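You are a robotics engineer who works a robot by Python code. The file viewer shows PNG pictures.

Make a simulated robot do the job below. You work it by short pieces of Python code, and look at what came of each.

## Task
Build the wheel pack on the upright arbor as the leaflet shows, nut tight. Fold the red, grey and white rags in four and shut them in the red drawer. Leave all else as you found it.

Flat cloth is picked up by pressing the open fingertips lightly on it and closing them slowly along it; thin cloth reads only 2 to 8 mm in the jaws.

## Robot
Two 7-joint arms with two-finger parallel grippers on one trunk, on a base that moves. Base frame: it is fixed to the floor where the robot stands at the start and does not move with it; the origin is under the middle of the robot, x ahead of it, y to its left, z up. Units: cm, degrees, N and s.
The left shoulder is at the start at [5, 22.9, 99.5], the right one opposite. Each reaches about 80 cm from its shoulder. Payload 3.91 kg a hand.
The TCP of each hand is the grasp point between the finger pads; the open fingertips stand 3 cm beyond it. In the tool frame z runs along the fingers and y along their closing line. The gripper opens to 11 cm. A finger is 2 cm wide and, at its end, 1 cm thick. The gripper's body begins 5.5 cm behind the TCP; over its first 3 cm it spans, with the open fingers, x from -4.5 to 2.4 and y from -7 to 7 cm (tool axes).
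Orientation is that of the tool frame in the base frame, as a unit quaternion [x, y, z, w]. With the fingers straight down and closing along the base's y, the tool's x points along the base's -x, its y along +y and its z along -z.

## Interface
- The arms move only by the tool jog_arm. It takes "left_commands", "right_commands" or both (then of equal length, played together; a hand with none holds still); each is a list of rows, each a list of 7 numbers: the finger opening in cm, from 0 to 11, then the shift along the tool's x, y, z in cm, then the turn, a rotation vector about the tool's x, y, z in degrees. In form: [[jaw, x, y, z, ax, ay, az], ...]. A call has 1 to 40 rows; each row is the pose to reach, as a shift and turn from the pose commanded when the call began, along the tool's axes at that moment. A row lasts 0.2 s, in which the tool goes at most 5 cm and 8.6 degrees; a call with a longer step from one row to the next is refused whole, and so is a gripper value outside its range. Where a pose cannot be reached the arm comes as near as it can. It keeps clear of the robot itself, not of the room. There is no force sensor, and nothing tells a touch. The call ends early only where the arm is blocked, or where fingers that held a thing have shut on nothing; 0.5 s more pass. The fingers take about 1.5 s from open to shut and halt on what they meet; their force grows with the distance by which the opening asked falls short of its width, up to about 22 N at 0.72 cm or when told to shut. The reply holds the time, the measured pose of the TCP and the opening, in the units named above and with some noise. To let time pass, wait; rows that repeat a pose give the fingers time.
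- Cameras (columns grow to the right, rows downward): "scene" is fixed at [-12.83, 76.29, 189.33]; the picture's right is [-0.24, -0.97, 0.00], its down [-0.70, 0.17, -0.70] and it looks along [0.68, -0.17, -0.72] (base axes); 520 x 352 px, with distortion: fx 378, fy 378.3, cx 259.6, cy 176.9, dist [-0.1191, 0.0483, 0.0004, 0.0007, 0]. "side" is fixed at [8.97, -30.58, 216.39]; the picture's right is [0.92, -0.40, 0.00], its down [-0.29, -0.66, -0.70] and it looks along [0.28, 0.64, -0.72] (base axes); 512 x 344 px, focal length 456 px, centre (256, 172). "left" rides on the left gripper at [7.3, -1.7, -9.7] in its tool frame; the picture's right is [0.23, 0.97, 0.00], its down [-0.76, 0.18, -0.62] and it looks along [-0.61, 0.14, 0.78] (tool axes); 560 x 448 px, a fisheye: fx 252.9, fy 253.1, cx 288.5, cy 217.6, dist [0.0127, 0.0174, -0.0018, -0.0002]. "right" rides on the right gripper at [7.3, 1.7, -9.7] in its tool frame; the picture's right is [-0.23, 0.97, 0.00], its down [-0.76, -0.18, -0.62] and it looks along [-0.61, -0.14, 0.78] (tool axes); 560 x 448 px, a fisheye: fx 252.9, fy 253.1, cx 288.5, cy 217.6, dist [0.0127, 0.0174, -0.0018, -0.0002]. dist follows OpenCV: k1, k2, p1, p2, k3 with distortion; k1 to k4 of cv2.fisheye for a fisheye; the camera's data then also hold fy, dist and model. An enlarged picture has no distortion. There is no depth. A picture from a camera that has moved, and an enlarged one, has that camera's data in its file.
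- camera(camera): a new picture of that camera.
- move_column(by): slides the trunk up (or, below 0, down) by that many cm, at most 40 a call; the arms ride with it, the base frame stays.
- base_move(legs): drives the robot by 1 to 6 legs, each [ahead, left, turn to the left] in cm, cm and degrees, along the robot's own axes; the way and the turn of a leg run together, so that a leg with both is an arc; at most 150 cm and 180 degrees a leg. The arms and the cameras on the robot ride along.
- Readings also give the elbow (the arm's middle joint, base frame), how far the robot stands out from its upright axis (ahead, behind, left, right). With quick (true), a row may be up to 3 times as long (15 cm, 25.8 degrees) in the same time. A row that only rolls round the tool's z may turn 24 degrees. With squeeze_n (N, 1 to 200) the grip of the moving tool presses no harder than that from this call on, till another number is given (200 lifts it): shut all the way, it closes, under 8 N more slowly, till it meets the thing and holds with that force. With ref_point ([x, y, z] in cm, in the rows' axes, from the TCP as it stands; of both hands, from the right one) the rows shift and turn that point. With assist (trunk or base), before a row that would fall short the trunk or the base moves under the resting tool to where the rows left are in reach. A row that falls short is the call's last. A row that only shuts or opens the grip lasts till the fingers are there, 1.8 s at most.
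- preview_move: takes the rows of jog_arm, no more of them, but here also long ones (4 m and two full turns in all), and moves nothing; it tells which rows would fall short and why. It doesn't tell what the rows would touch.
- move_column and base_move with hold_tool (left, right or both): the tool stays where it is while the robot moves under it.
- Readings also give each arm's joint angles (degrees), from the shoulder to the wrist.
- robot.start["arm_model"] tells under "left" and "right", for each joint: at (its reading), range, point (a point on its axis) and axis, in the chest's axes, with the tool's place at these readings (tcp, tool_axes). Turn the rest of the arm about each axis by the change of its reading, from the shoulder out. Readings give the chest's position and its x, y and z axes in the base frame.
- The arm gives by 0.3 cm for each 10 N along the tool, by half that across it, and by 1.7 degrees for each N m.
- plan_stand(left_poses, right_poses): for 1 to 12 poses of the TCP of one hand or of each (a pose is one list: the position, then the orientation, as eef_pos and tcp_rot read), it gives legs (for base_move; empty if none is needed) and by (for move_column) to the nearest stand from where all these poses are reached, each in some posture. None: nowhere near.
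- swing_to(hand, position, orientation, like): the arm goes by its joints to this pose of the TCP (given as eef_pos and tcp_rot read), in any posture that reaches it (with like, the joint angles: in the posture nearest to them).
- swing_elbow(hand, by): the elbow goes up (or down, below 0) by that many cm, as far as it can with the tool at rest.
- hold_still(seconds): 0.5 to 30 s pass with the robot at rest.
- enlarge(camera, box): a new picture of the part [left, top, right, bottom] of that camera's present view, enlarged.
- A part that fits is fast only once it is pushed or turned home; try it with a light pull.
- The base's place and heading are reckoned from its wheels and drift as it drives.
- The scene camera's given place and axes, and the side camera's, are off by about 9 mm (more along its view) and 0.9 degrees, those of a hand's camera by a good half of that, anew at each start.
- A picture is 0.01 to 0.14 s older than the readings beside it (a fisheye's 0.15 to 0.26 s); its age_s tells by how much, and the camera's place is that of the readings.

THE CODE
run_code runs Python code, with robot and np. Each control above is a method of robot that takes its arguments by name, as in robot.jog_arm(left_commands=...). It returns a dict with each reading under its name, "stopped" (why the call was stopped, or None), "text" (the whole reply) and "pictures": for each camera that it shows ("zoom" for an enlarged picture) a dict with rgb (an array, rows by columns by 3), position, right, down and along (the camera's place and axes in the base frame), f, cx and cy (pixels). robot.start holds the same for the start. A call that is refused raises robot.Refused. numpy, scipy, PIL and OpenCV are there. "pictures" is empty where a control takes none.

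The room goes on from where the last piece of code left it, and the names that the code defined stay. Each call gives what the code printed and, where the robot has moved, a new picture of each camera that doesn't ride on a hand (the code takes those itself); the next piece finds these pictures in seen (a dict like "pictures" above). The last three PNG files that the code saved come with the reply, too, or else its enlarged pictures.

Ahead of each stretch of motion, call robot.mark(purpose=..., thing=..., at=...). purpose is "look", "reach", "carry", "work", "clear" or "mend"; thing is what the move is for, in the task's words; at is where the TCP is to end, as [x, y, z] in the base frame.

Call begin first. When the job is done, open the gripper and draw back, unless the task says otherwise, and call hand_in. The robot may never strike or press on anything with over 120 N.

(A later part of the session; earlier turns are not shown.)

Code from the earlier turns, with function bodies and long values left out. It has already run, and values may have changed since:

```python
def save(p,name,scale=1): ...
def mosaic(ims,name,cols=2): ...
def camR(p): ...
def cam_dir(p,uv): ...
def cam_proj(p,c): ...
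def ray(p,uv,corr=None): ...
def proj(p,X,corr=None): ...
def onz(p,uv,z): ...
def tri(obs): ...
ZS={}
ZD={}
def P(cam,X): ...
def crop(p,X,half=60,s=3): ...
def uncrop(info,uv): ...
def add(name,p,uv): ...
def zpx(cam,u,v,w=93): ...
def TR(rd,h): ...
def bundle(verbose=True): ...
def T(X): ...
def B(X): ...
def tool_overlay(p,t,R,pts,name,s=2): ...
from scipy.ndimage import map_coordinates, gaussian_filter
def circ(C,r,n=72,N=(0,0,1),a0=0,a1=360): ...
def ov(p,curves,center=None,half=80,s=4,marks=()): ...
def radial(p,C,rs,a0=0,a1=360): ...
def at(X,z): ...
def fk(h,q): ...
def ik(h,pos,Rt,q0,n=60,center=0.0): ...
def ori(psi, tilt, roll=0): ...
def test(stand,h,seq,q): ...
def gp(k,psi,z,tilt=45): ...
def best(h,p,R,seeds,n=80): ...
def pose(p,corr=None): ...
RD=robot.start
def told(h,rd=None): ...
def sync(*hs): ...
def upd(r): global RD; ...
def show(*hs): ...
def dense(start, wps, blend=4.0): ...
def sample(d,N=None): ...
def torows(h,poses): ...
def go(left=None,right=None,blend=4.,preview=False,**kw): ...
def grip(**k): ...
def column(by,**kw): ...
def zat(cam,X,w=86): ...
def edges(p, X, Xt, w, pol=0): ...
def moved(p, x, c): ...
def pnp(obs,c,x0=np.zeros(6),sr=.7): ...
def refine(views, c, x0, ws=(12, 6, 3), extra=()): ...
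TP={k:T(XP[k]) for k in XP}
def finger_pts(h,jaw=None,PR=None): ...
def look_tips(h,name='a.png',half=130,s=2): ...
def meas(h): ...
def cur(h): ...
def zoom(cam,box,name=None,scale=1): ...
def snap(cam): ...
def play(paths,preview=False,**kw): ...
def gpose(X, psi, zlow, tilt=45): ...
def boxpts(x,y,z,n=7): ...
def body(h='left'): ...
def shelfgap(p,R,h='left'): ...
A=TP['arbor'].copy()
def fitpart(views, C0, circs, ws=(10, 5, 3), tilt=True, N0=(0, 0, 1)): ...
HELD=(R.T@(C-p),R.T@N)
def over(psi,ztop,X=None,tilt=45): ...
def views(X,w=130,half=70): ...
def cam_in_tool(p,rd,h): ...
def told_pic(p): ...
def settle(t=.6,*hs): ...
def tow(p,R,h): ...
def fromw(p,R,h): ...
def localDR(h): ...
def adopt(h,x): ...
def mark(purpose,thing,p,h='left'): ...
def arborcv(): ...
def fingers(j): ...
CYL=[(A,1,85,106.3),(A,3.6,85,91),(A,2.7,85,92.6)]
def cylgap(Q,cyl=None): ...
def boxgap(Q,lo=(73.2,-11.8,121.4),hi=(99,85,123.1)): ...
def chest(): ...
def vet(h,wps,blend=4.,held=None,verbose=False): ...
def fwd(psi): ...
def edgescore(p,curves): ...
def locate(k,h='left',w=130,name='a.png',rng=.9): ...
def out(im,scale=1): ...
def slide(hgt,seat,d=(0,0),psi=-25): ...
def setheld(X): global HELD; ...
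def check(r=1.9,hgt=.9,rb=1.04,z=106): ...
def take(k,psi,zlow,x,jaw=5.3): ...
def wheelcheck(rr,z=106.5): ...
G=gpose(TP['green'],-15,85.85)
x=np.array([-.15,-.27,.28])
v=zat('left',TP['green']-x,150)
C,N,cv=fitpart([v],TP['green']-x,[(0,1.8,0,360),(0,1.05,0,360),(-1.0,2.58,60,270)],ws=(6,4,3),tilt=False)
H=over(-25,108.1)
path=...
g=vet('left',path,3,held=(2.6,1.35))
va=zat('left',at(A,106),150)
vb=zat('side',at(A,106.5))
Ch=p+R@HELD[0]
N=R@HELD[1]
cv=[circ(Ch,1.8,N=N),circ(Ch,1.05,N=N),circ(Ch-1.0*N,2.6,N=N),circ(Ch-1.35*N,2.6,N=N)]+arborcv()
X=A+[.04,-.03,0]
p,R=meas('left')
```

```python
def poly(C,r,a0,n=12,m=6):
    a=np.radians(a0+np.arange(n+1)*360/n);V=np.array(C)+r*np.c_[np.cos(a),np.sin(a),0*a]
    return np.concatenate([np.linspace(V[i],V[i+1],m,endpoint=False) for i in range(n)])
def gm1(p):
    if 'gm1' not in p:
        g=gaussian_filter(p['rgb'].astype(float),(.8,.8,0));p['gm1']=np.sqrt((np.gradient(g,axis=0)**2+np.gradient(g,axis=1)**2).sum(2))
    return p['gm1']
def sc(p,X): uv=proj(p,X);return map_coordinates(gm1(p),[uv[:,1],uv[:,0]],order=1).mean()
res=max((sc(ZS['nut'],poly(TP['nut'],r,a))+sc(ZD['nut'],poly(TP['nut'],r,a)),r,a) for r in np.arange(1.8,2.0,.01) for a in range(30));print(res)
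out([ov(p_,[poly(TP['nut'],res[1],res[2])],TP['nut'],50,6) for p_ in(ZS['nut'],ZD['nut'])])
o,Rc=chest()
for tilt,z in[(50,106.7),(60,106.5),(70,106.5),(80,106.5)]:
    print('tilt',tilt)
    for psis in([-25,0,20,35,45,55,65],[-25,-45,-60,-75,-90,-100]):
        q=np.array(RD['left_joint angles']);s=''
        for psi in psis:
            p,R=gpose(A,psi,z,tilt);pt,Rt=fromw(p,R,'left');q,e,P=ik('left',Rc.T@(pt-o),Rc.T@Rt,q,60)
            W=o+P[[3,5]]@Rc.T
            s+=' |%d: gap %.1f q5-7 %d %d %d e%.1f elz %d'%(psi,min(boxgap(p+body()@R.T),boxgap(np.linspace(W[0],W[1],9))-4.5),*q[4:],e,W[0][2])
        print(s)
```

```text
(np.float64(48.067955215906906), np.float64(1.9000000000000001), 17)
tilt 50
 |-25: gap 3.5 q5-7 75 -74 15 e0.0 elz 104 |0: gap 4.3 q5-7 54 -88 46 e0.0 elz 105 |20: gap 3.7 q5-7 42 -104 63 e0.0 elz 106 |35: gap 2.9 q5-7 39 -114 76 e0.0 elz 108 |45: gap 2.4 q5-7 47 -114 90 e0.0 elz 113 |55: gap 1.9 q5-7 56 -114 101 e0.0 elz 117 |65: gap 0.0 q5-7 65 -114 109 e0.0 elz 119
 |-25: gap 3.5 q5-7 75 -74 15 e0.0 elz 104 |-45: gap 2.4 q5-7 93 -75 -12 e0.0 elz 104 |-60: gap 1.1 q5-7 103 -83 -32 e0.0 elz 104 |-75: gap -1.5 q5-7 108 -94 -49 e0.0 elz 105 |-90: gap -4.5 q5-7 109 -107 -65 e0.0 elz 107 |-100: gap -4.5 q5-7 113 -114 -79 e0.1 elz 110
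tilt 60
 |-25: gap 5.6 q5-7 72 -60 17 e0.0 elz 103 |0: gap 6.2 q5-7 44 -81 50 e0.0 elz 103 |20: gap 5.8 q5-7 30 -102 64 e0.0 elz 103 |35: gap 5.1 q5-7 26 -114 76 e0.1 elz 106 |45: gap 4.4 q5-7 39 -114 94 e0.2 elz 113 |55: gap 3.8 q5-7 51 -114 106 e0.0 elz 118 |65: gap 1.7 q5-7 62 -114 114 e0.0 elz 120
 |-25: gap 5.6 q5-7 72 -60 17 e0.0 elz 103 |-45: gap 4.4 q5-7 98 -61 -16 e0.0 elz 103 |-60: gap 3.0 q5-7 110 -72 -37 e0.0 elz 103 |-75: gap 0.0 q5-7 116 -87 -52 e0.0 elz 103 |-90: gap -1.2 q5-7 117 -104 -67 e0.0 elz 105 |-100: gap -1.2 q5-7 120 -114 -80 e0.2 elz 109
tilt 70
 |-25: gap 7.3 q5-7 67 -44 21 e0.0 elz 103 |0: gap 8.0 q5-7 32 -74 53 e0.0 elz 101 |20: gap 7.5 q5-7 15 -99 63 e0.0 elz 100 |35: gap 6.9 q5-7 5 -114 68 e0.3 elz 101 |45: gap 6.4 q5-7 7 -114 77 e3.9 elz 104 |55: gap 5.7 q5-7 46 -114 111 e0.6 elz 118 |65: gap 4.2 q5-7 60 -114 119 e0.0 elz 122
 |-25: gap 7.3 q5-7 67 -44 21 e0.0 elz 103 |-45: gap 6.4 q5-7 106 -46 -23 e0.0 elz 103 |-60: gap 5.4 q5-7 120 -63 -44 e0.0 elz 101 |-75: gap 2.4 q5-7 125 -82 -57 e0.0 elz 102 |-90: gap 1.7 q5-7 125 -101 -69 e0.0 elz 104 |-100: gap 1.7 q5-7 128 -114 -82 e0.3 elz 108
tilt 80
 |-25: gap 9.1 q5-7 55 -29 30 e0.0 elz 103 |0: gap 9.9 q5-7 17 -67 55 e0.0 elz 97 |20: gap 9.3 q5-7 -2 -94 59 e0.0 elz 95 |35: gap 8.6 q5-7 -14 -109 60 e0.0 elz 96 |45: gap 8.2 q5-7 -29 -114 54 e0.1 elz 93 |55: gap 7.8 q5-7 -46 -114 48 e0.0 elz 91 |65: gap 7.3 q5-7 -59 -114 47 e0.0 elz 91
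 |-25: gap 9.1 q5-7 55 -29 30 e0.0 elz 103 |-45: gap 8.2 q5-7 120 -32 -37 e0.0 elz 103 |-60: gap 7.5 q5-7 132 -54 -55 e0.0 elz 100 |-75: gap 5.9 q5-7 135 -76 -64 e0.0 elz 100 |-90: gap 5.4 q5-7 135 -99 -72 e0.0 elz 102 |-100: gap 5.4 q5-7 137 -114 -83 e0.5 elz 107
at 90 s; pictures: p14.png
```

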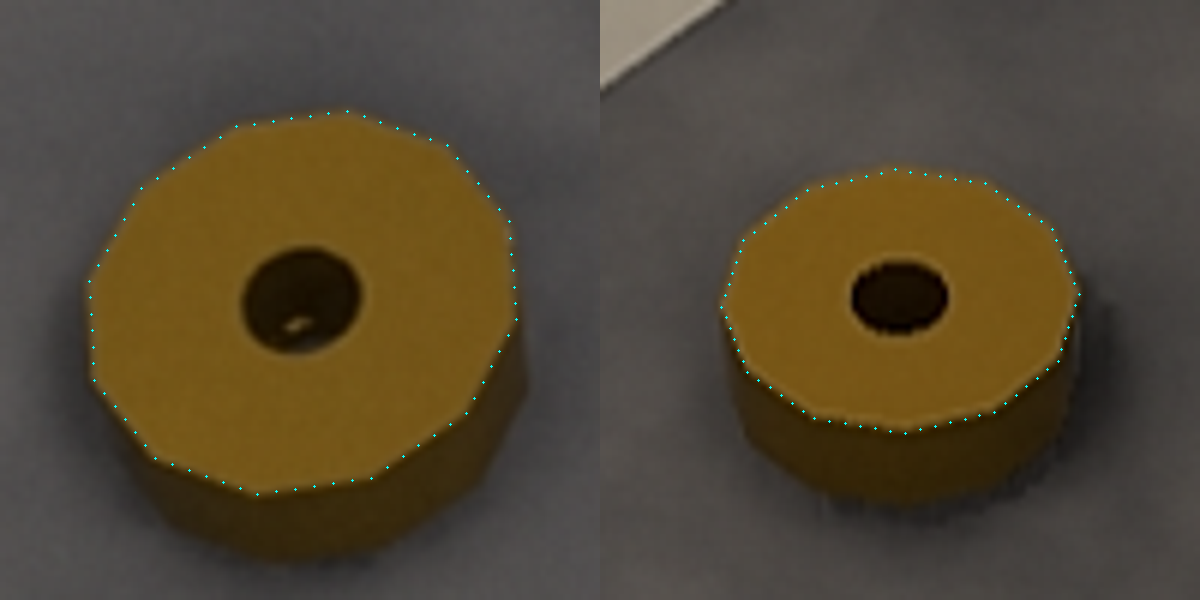

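```python
CYL.append((A,2.6,103,103.4));CYL.append((A,1.8,103.4,104.4))
p,R=cur('left');G=gpose(TP['nut'],2,85.65,50)
mark('clear','green flange',p-6*fwd(-25)+[0,0,1.5])
play({'left':[(p+[0,0,.1],R,5.2)]});p,R=cur('left')
out([zat('left',at(A,104),130),zat('side',at(A,103))])
path=[(p-5.5*fwd(-25)+[0,0,1.2],None,6.5,2.5),([69.5,52,101],ori(-12,48),6.5,4),(G[0]+[-1.5,0,5],G[1],6.5,3),(G[0]+[0,0,1.5],None,6.5,1.0)]
g=vet('left',path,3);assert g[1]>1.5 and g[2]>.15
mark('reach','nut',G[0]);go(left=path,blend=3)
Lp=snap('left');v=zpx('left',*proj(Lp,TP['nut'])[0],130);o,Rc=pose(v)
cs=[poly(TP['nut'],1.9,17),circ(TP['nut'],.51,30)]
d=max([a*Rc[:,0]+b*Rc[:,1]+c*Rc[:,2] for a in np.arange(-.7,.7,.03) for b in np.arange(-.9,.9,.03) for c in(-.3,-.15,0,.15,.3)],key=lambda d:edgescore(v,[c+d for c in cs]))
print(d);out(ov(v,[c+d for c in cs],s=1))
```

```text
14 rows; least gaps: hand-shelf, hand-arbor, fingers-arbor, part-arbor, arm-shelf, arm-arbor, hand-table, ik [ 5.37  4.49  0.46 99.    7.73 12.14  2.69 -0.02] end q [ 47.  73. -50. 101.  50. -47.  39.]
left t=93.8 at [75.68 54.52 89.88] off [-0.05 -0.01  0.04] rot off [-0.12 -0.05 -0.03] jaw 6.53 q [ 48.  73. -51. 101.  50. -47.  39.] elbow [ 32.  65. 102.]
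[-0.06  0.2  -0.52]
at 94 s; pictures: scene, side, p15.png, p16.png
```

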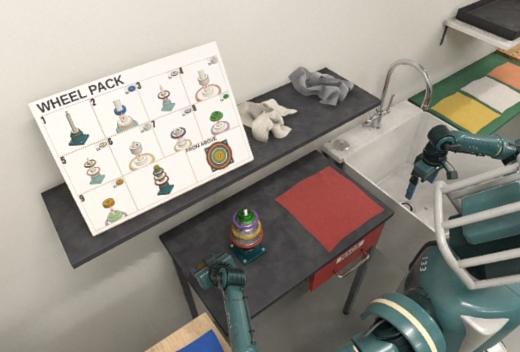

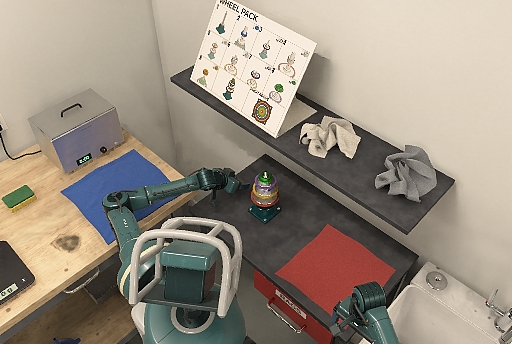

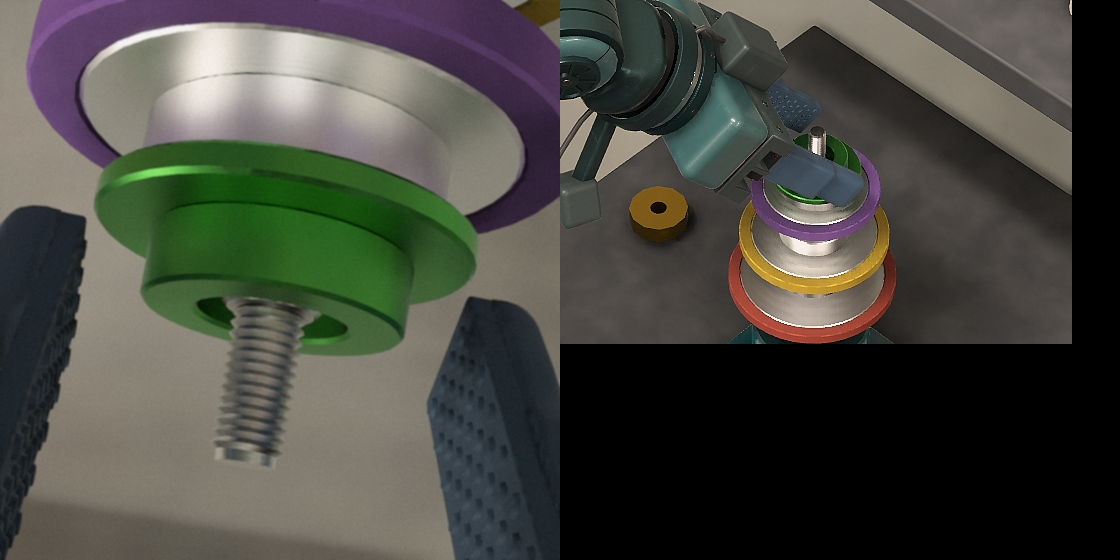

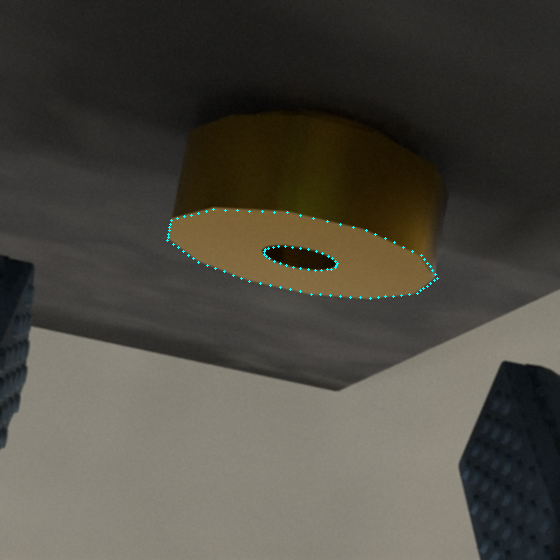

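```python
x=np.array([.06,-.2,.35]);G=gpose(TP['nut']-x,2,85.65-x[2],50)
go(left=[(G[0],G[1],5.2,1.0)]);grip(left=0);setheld(TP['nut']-x)
def fitnut(v,C0,a0,rng=.3,hgt=1.3):
    o,Rc=pose(v);best=(0,)
    from scipy.optimize import minimize
    f=lambda y:-edgescore(v,[poly(C0+y[:3],1.9,a0+y[3]*20),circ(C0+y[:3],.51,30)])
    d=max([a*Rc[:,0]+b*Rc[:,1] for a in np.arange(-rng,rng,.03) for b in np.arange(-rng,rng,.03)],key=lambda d:-f(np.r_[d,0]))
    s=minimize(f,np.r_[d,0],method='Nelder-Mead',options={'initial_simplex':np.r_[d,0]+np.r_[np.zeros((1,4)),np.eye(4)*.06],'xatol':.002,'fatol':1e-4})
    return C0+s.x[:3],a0+s.x[3]*20
v=zat('left',TP['nut']-x,130);C,a=fitnut(v,TP['nut']-x,17);print(C-(TP['nut']-x),a);im0=ov(v,[poly(C,1.9,a),circ(C,.51,30)],s=1)
p,R=cur('left');H=over(30,108.35,tilt=50)
path=[(p+[-.5,0,6],None,None,3),([70,50,106],ori(10,50),None,4),(H[0]+[-3,4,.9],ori(22,50),None,4),(H[0]+[0,0,.5],H[1],None,2.5),(H[0],H[1],None,.3)]
g=vet('left',path,3,held=(1.9,1.6));assert g[3]>.4 and g[0]>1.2 and g[1]>1.5 and g[7]>-.1
mark('carry','nut',over(30,107.85,tilt=50)[0]);go(left=path,blend=3);settle(.5)
def nutcv(Ch,N,a): return [poly(Ch,1.9,a),poly(Ch-1.3*N,1.9,a),circ(Ch,.51,30,N)]
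def nutcheck(a=15,z=106.6):
    va=zat('left',at(A,z),110);vb=zat('side',at(A,z));vc=zat('scene',at(A,z))
    p,R=meas('left');Ch=p+R@HELD[0];N=R@HELD[1];print('nut - arbor',Ch-A,'lean',N[:2]*57.3)
    cv=nutcv(Ch,N,a)+[circ(A,.45,24),circ(at(A,104.35),1.8,40)]
    out([ov(va,cv,(280,280),200,2),ov(vb,cv,at(A,z),66,6),ov(vc,cv,at(A,z),66,6),im0]);return va,vb,vc
va,vb,vc=nutcheck()
```

```text
left t=94.8 at [75.61 54.72 87.96] off [-0.06 -0.   -0.03] rot off [-0.1   0.05 -0.02] jaw 5.23 q [ 46.  73. -52. 100.  48. -44.  40.] elbow [ 32.  65. 102.]
left t=95.6 at [75.61 54.73 87.95] off [-0.05  0.01 -0.04] rot off [-0.12 -0.05 -0.03] jaw 3.55 q [ 46.  73. -52. 100.  48. -44.  40.] elbow [ 32.  65. 102.]
held [-0.02  0.02  2.21]
[0.33 0.06 0.03] 18.06039604465087
14 rows; least gaps: hand-shelf, hand-arbor, fingers-arbor, part-arbor, arm-shelf, arm-arbor, hand-table, ik [ 2.67  4.62  1.09  1.01  7.24 12.21  1.88 -0.02] end q [  82.   39.  -55.  106.   36. -114.   69.]
left t=98.8 at [ 74.03  38.45 109.74] off [-0.04  0.   -0.01] rot off [ 0.1  -0.06 -0.05] jaw 3.55 q [  91.   43.  -67.  106.   44. -109.   75.] elbow [ 47.  56. 110.]
left t=99.3 at [ 74.04  38.47 109.76] off [-0.03  0.02  0.01] rot off [ 0.1  -0.01 -0.1 ] jaw 3.55 q [  91.   43.  -67.  106.   44. -109.   75.] elbow [ 47.  56. 110.]
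nut - arbor [-0.02  0.02  2.08] lean [ 0.09 -0.18]
at 99 s; pictures: scene, side, p17.png
```

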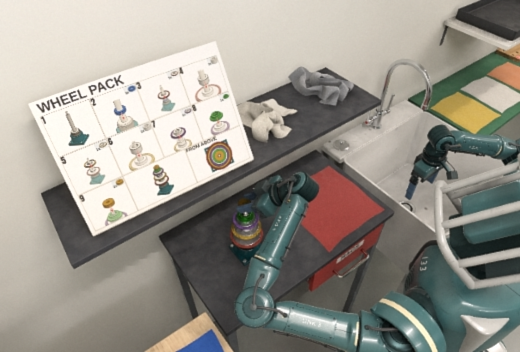

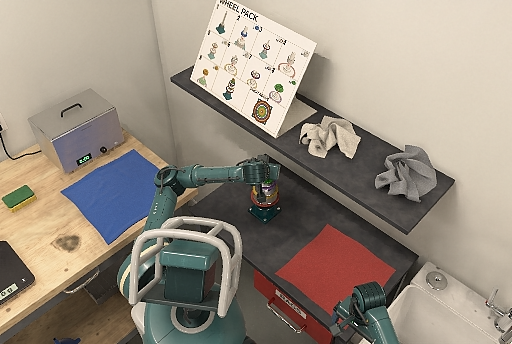

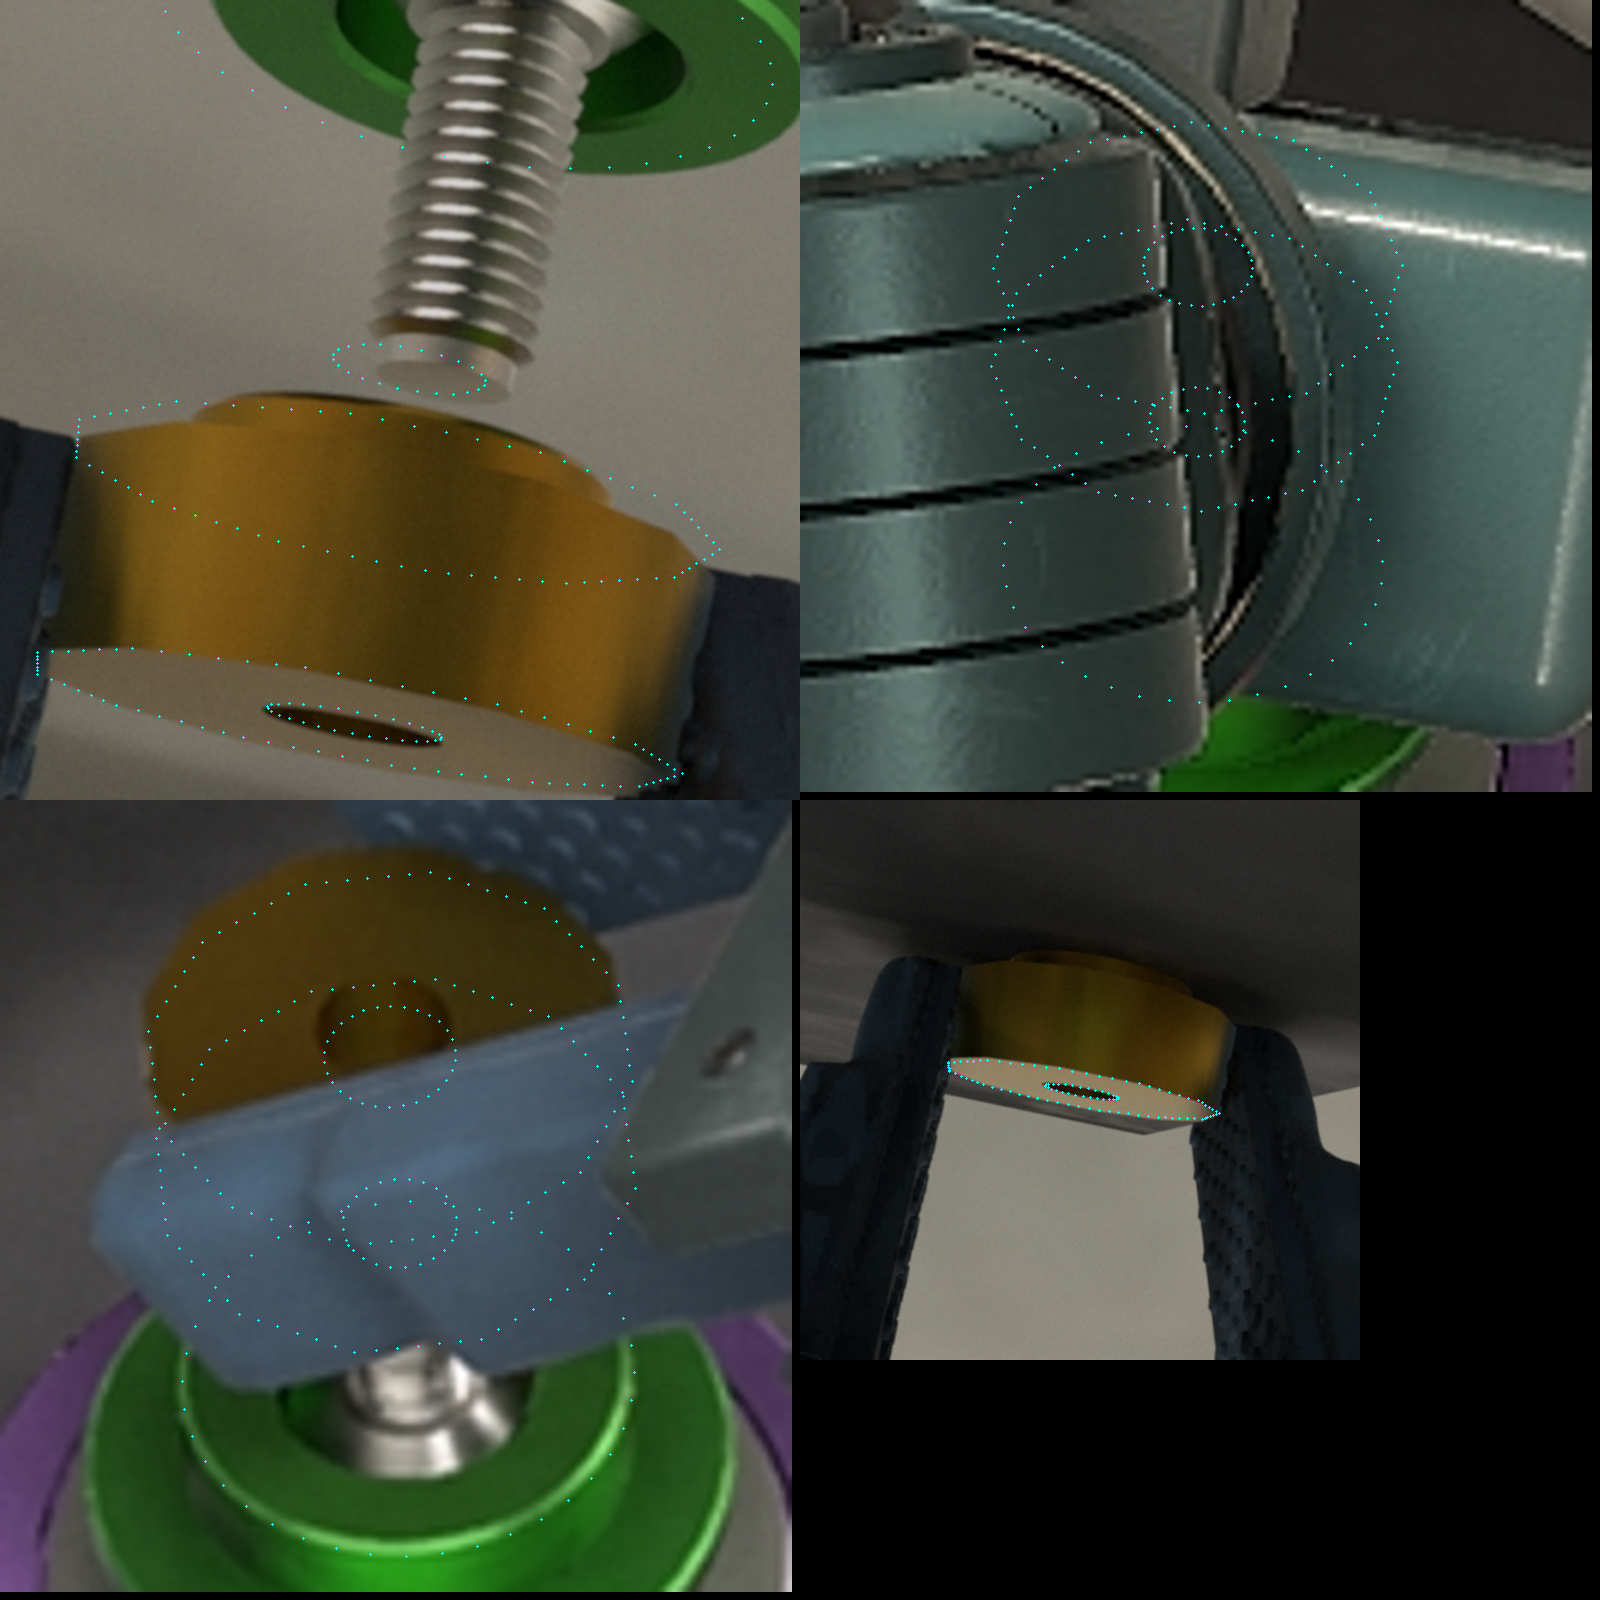

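```python
def delta(psi):
    a=np.radians(psi);e=np.array([.162,.263]);return np.r_[np.array([-.238,-.19])+np.array([[np.cos(a),-np.sin(a)],[np.sin(a),np.cos(a)]])@e,0]
print(delta(30),delta(-25),delta(-55))
X=A+delta(30)+[.02,-.01,0]
mark('work','nut',over(30,107.55,X,50)[0])
go(left=[(*over(30,108.15,X,50),None,.3),(*over(30,107.5,X,50),None,.15)],blend=.1);settle(.5)
va,vb,vc=nutcheck()
```

```text
[-0.23  0.12  0.  ] [ 0.02 -0.02  0.  ] [ 0.07 -0.17  0.  ]
left t=100.9 at [ 73.85  38.55 108.88] off [ 0.   -0.   -0.02] rot off [ 0.1  -0.01 -0.1 ] jaw 3.55 q [  90.   44.  -67.  107.   44. -108.   76.] elbow [ 47.  56. 109.]
left t=101.4 at [ 73.85  38.55 108.88] off [ 0.   -0.   -0.02] rot off [ 0.09  0.09 -0.08] jaw 3.55 q [  90.   44.  -67.  107.   44. -108.   76.] elbow [ 47.  56. 109.]
nut - arbor [-0.21  0.11  1.2 ] lean [ 0.19 -0.17]
at 101 s; pictures: scene, side, p18.png
```

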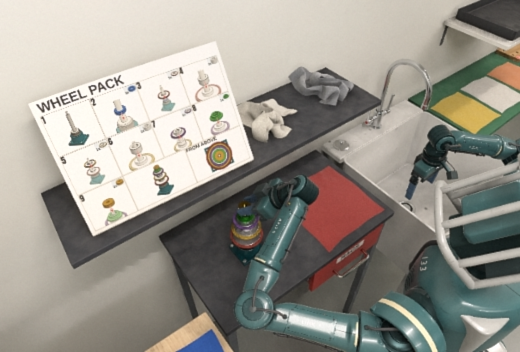

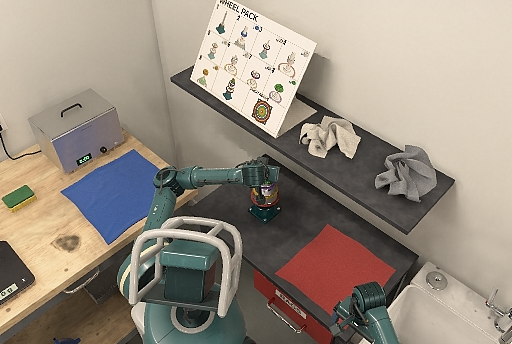

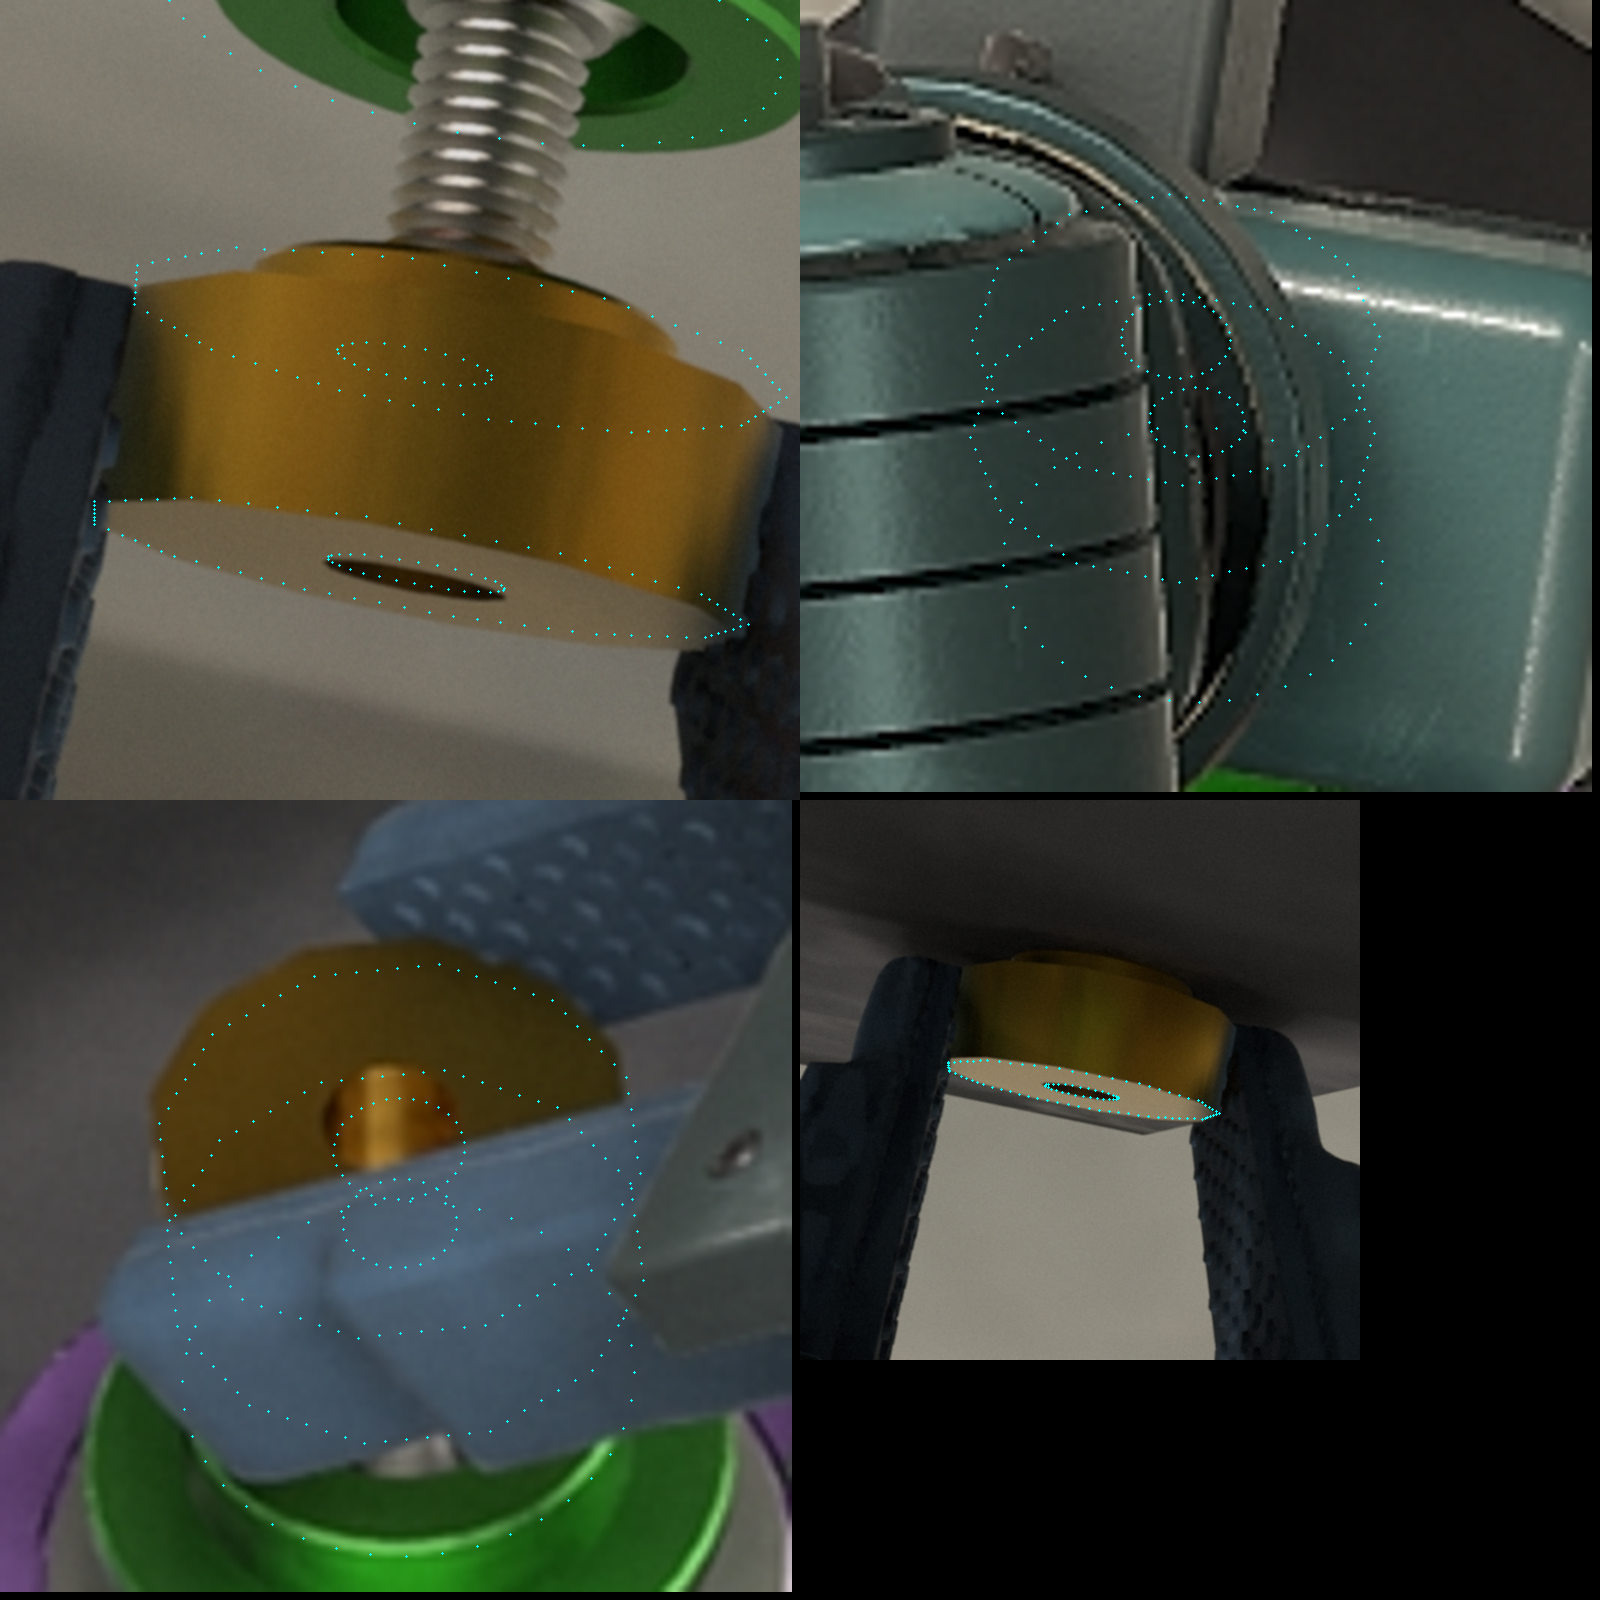

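```python
zc=107.5
for i in range(5):
    zc-=.3
    go(left=[(*over(30,zc,X,50),None,.15)])
    p,R=meas('left');zt=(p+R@HELD[0])[2];print('top',zt,'cmd',zc)
    if zt-zc>.12: break
va,vb,vc=nutcheck(z=106.2)
```

```text
left t=102.1 at [ 73.87  38.57 108.62] off [0.02 0.01 0.02] rot off [ 0.09  0.09 -0.08] jaw 3.55 q [  90.   44.  -67.  107.   44. -108.   76.] elbow [ 47.  56. 109.]
top 107.21851915868146 cmd 107.2
left t=102.8 at [ 73.86  38.56 108.32] off [0.   0.01 0.02] rot off [ 0.1  -0.01 -0.1 ] jaw 3.55 q [  89.   44.  -67.  108.   43. -108.   76.] elbow [ 47.  56. 109.]
top 106.9212552218475 cmd 106.9
left t=103.5 at [ 73.87  38.52 108.05] off [ 0.02 -0.03  0.05] rot off [-0.11 -0.02 -0.19] jaw 3.55 q [  89.   44.  -67.  108.   43. -108.   77.] elbow [ 47.  56. 109.]
top 106.64836105507706 cmd 106.60000000000001
left t=104.1 at [ 73.86  38.52 108.04] off [ 0.01 -0.04  0.34] rot off [ 0.01 -0.22 -0.19] jaw 3.55 q [  89.   44.  -67.  108.   43. -108.   77.] elbow [ 47.  56. 109.]
top 106.64529080534341 cmd 106.30000000000001
nut - arbor [-0.19  0.06  0.37] lean [-0.12 -0.08]
at 104 s; pictures: scene, side, p19.png
```

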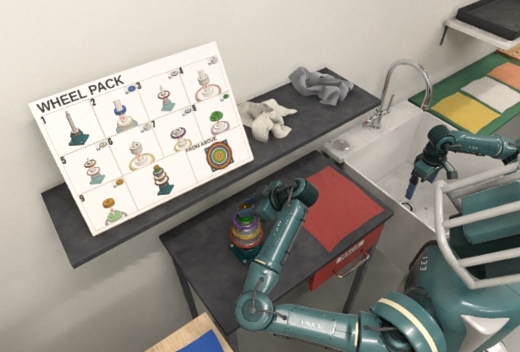

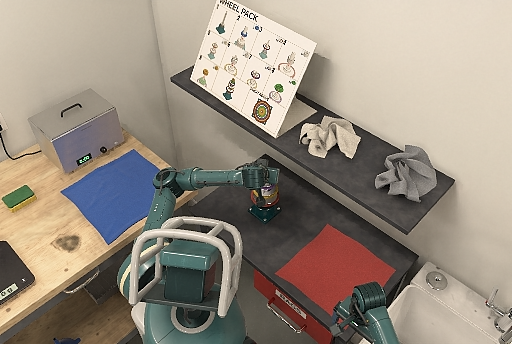

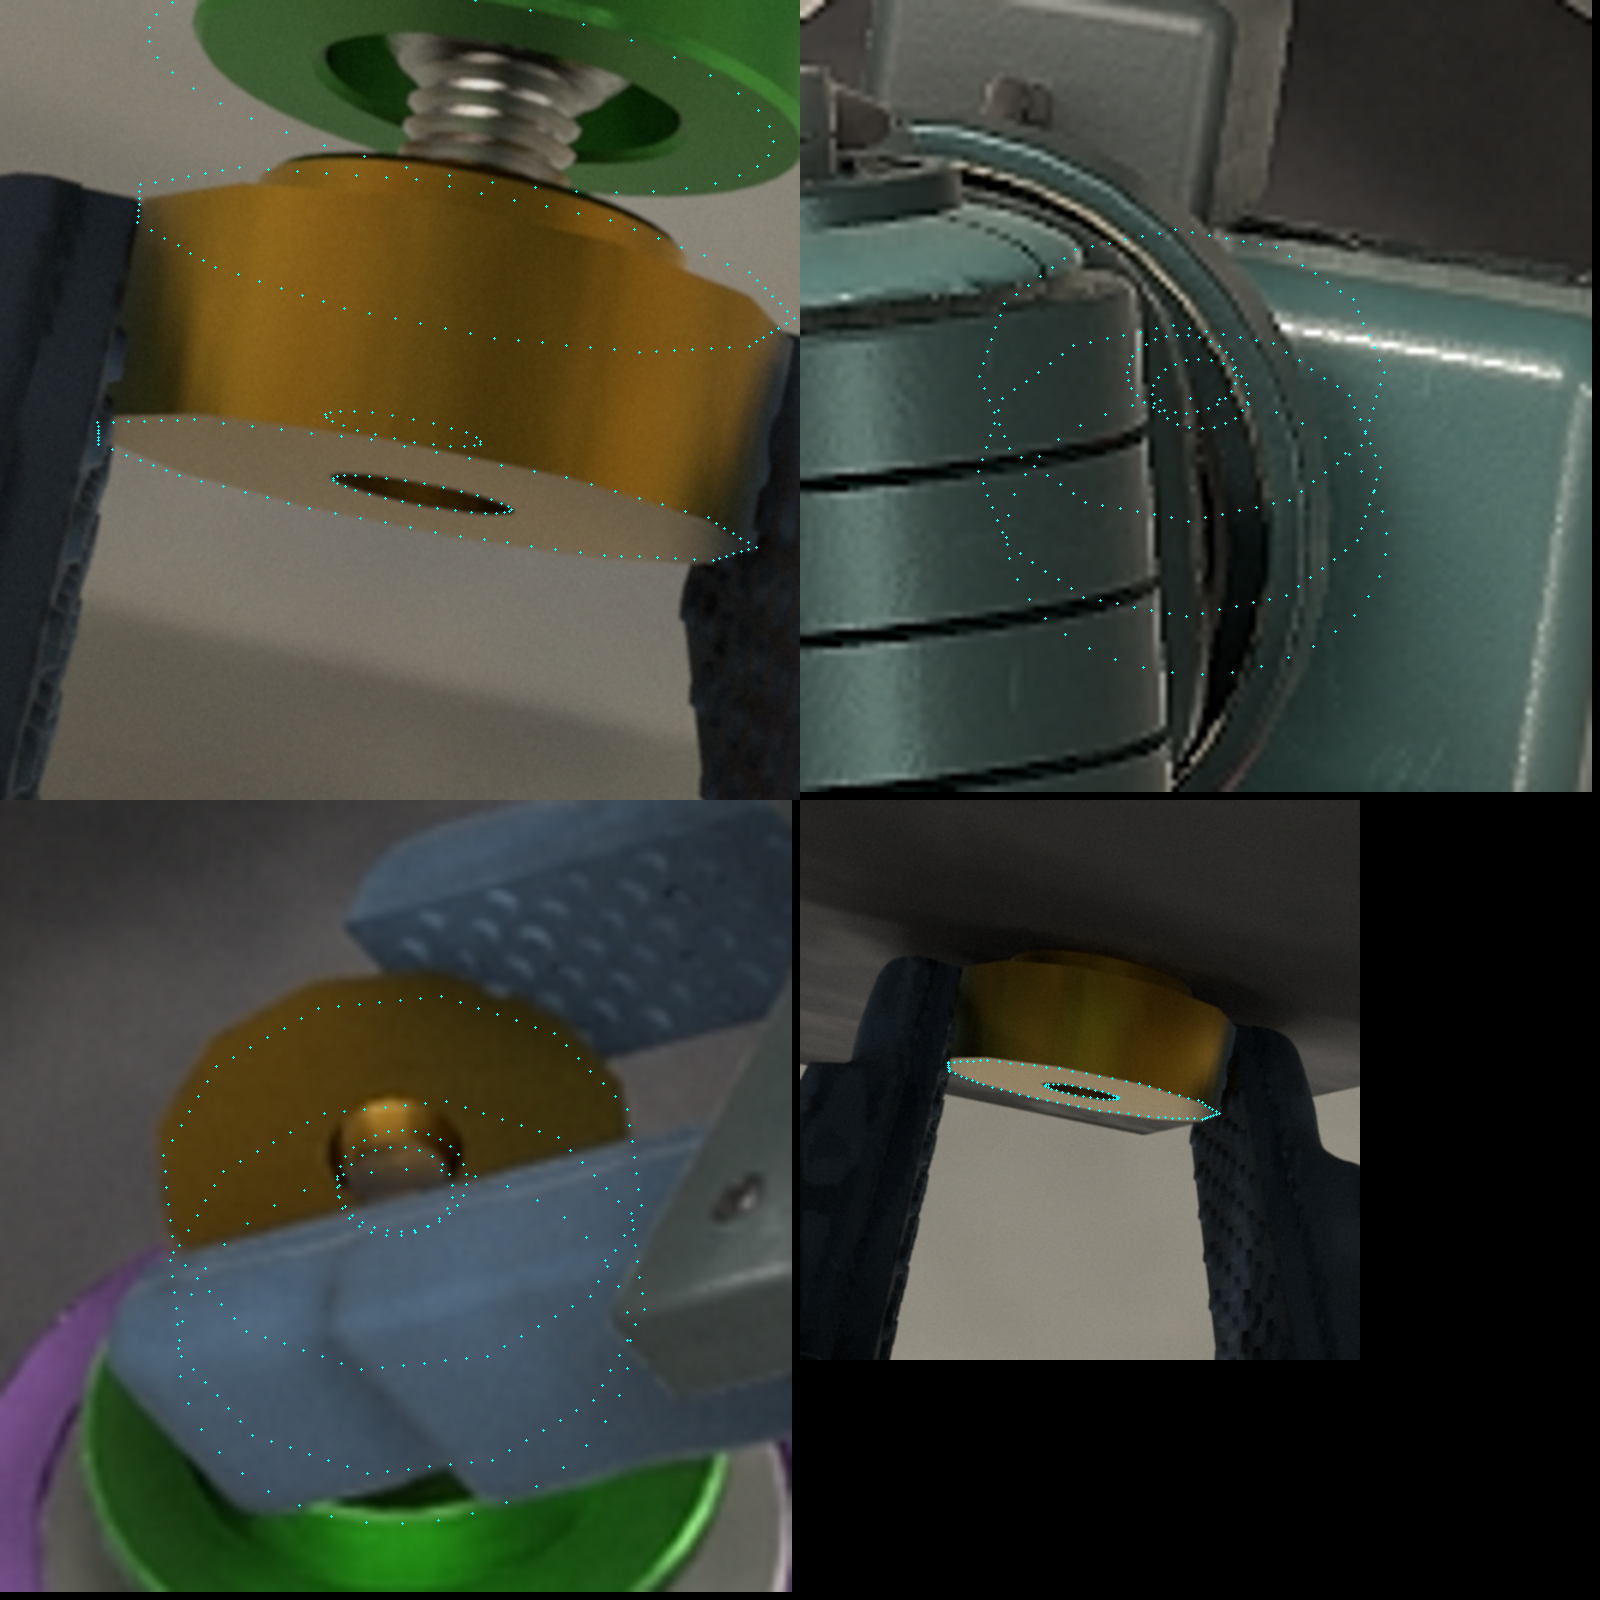

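```python
def arc(psi0,psi1,z0,z1,tilt,jaw,step=8.2,dl=None):
    dl=dl or delta
    n=int(np.ceil(abs(psi1-psi0)/step))+1;w=np.ones(n);w[0]=w[-1]=.5;s=np.cumsum(w)/w.sum();o=[]
    for a in s:
        psi=psi0+a*(psi1-psi0);o.append((*over(psi,z0+a*(z1-z0),A+dl(psi),tilt),jaw))
    return o
def nuttop():
    p,R=meas('left');C=p+R@HELD[0];psi=np.degrees(np.arctan2(R[1,2],R[0,2]));print('nut',C-at(A,0),'psi %.1f'%psi,'jaw',RD['left_opening']);return C
print(boxgap(over(-60,106.6,A,50)[0]+body()@ori(-60,50).T))
mark('work','nut',over(-60,106.45,A+delta(-60),50)[0])
play({'left':arc(30,-60,106.45,106.42,50,0)});show('left');nuttop()
va,vb,vc=nutcheck(z=106.2)
```

```text
1.3861308797038845
left t=106.8 at [ 74.54  40.77 108.08] off [-0.19  0.18  0.26] rot off [-0.35 -0.04  0.2 ] jaw 3.55 q [ 78.  59. -50.  84. 109. -77. -34.] elbow [ 40.  62. 106.]
nut [ -0.11  -0.03 106.69] psi -59.9 jaw 3.55
nut - arbor [-0.11 -0.03  0.41] lean [-0.12  0.25]
at 107 s; pictures: scene, side, p20.png
```

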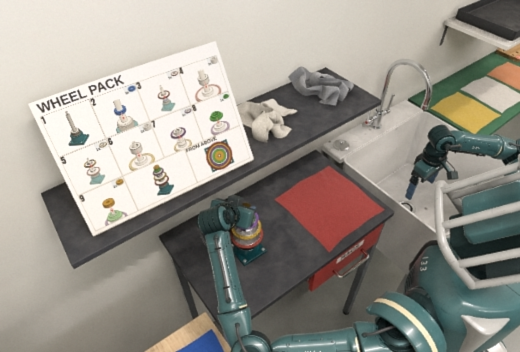

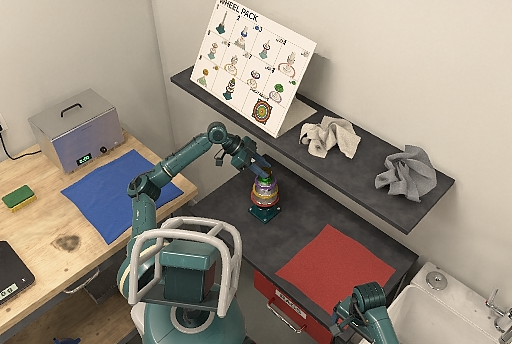

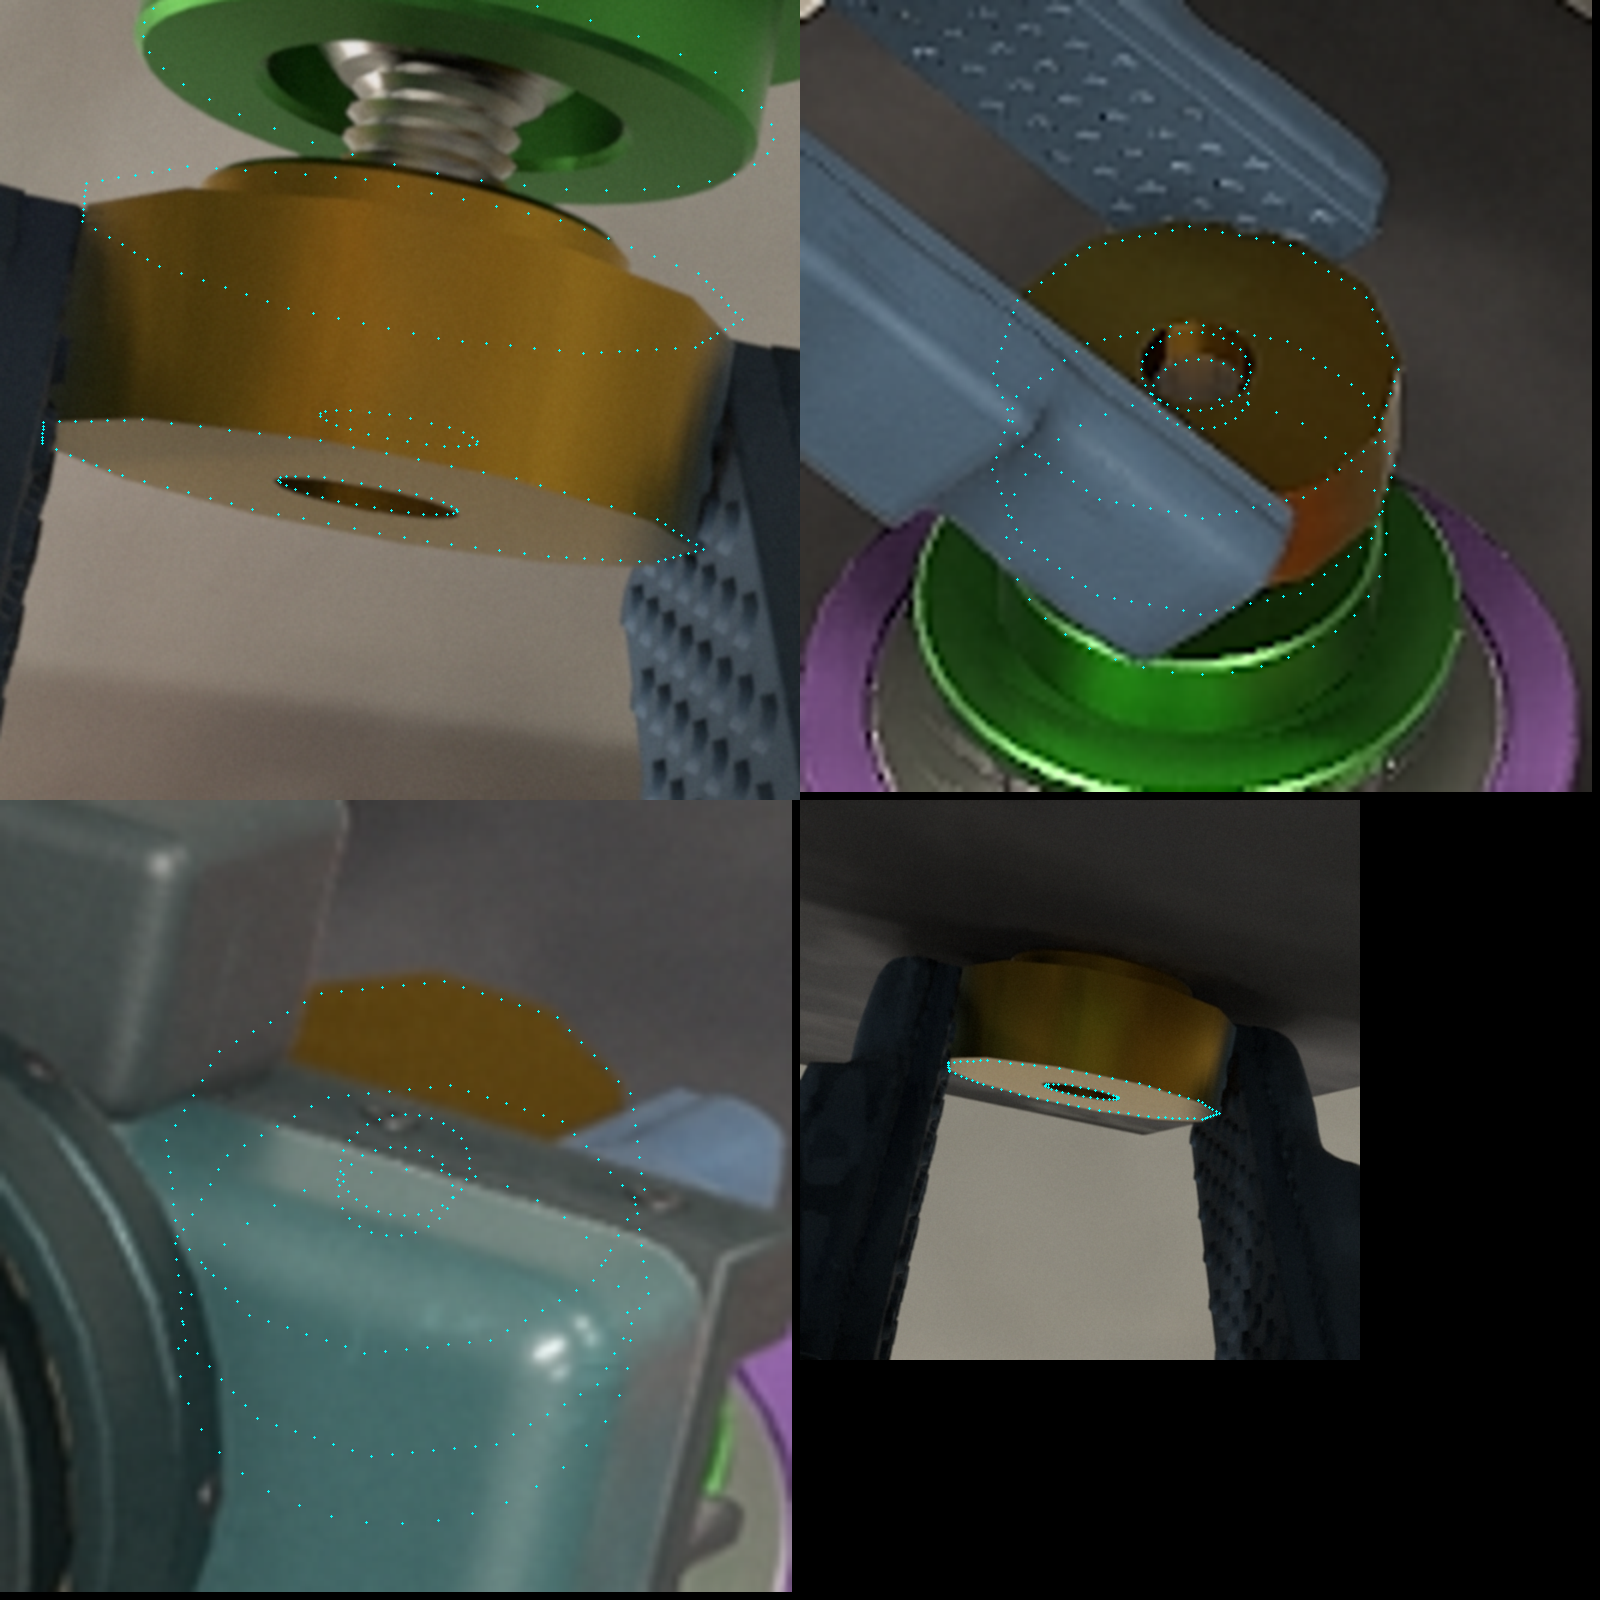

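```python
X=A+[-.11,-.03,0]
go(left=[(*over(-60,106.95,X,50),None,.25)]);settle(.5);nuttop()
out([zat('left',at(A,105.3),90),zat('side',at(A,105.5))])
```

```text
left t=107.6 at [ 74.54  40.77 108.08] off [-0.01  0.01 -0.27] rot off [-0.21  0.11  0.17] jaw 3.55 q [ 78.  59. -50.  84. 109. -77. -34.] elbow [ 40.  62. 106.]
left t=108.1 at [ 74.55  40.75 108.09] off [-0.   -0.01 -0.26] rot off [0.04 0.23 0.21] jaw 3.55 q [ 78.  59. -50.  84. 109. -77. -34.] elbow [ 40.  62. 106.]
nut [ -0.11  -0.03 106.68] psi -59.9 jaw 3.55
at 108 s; pictures: scene, side, p21.png
```

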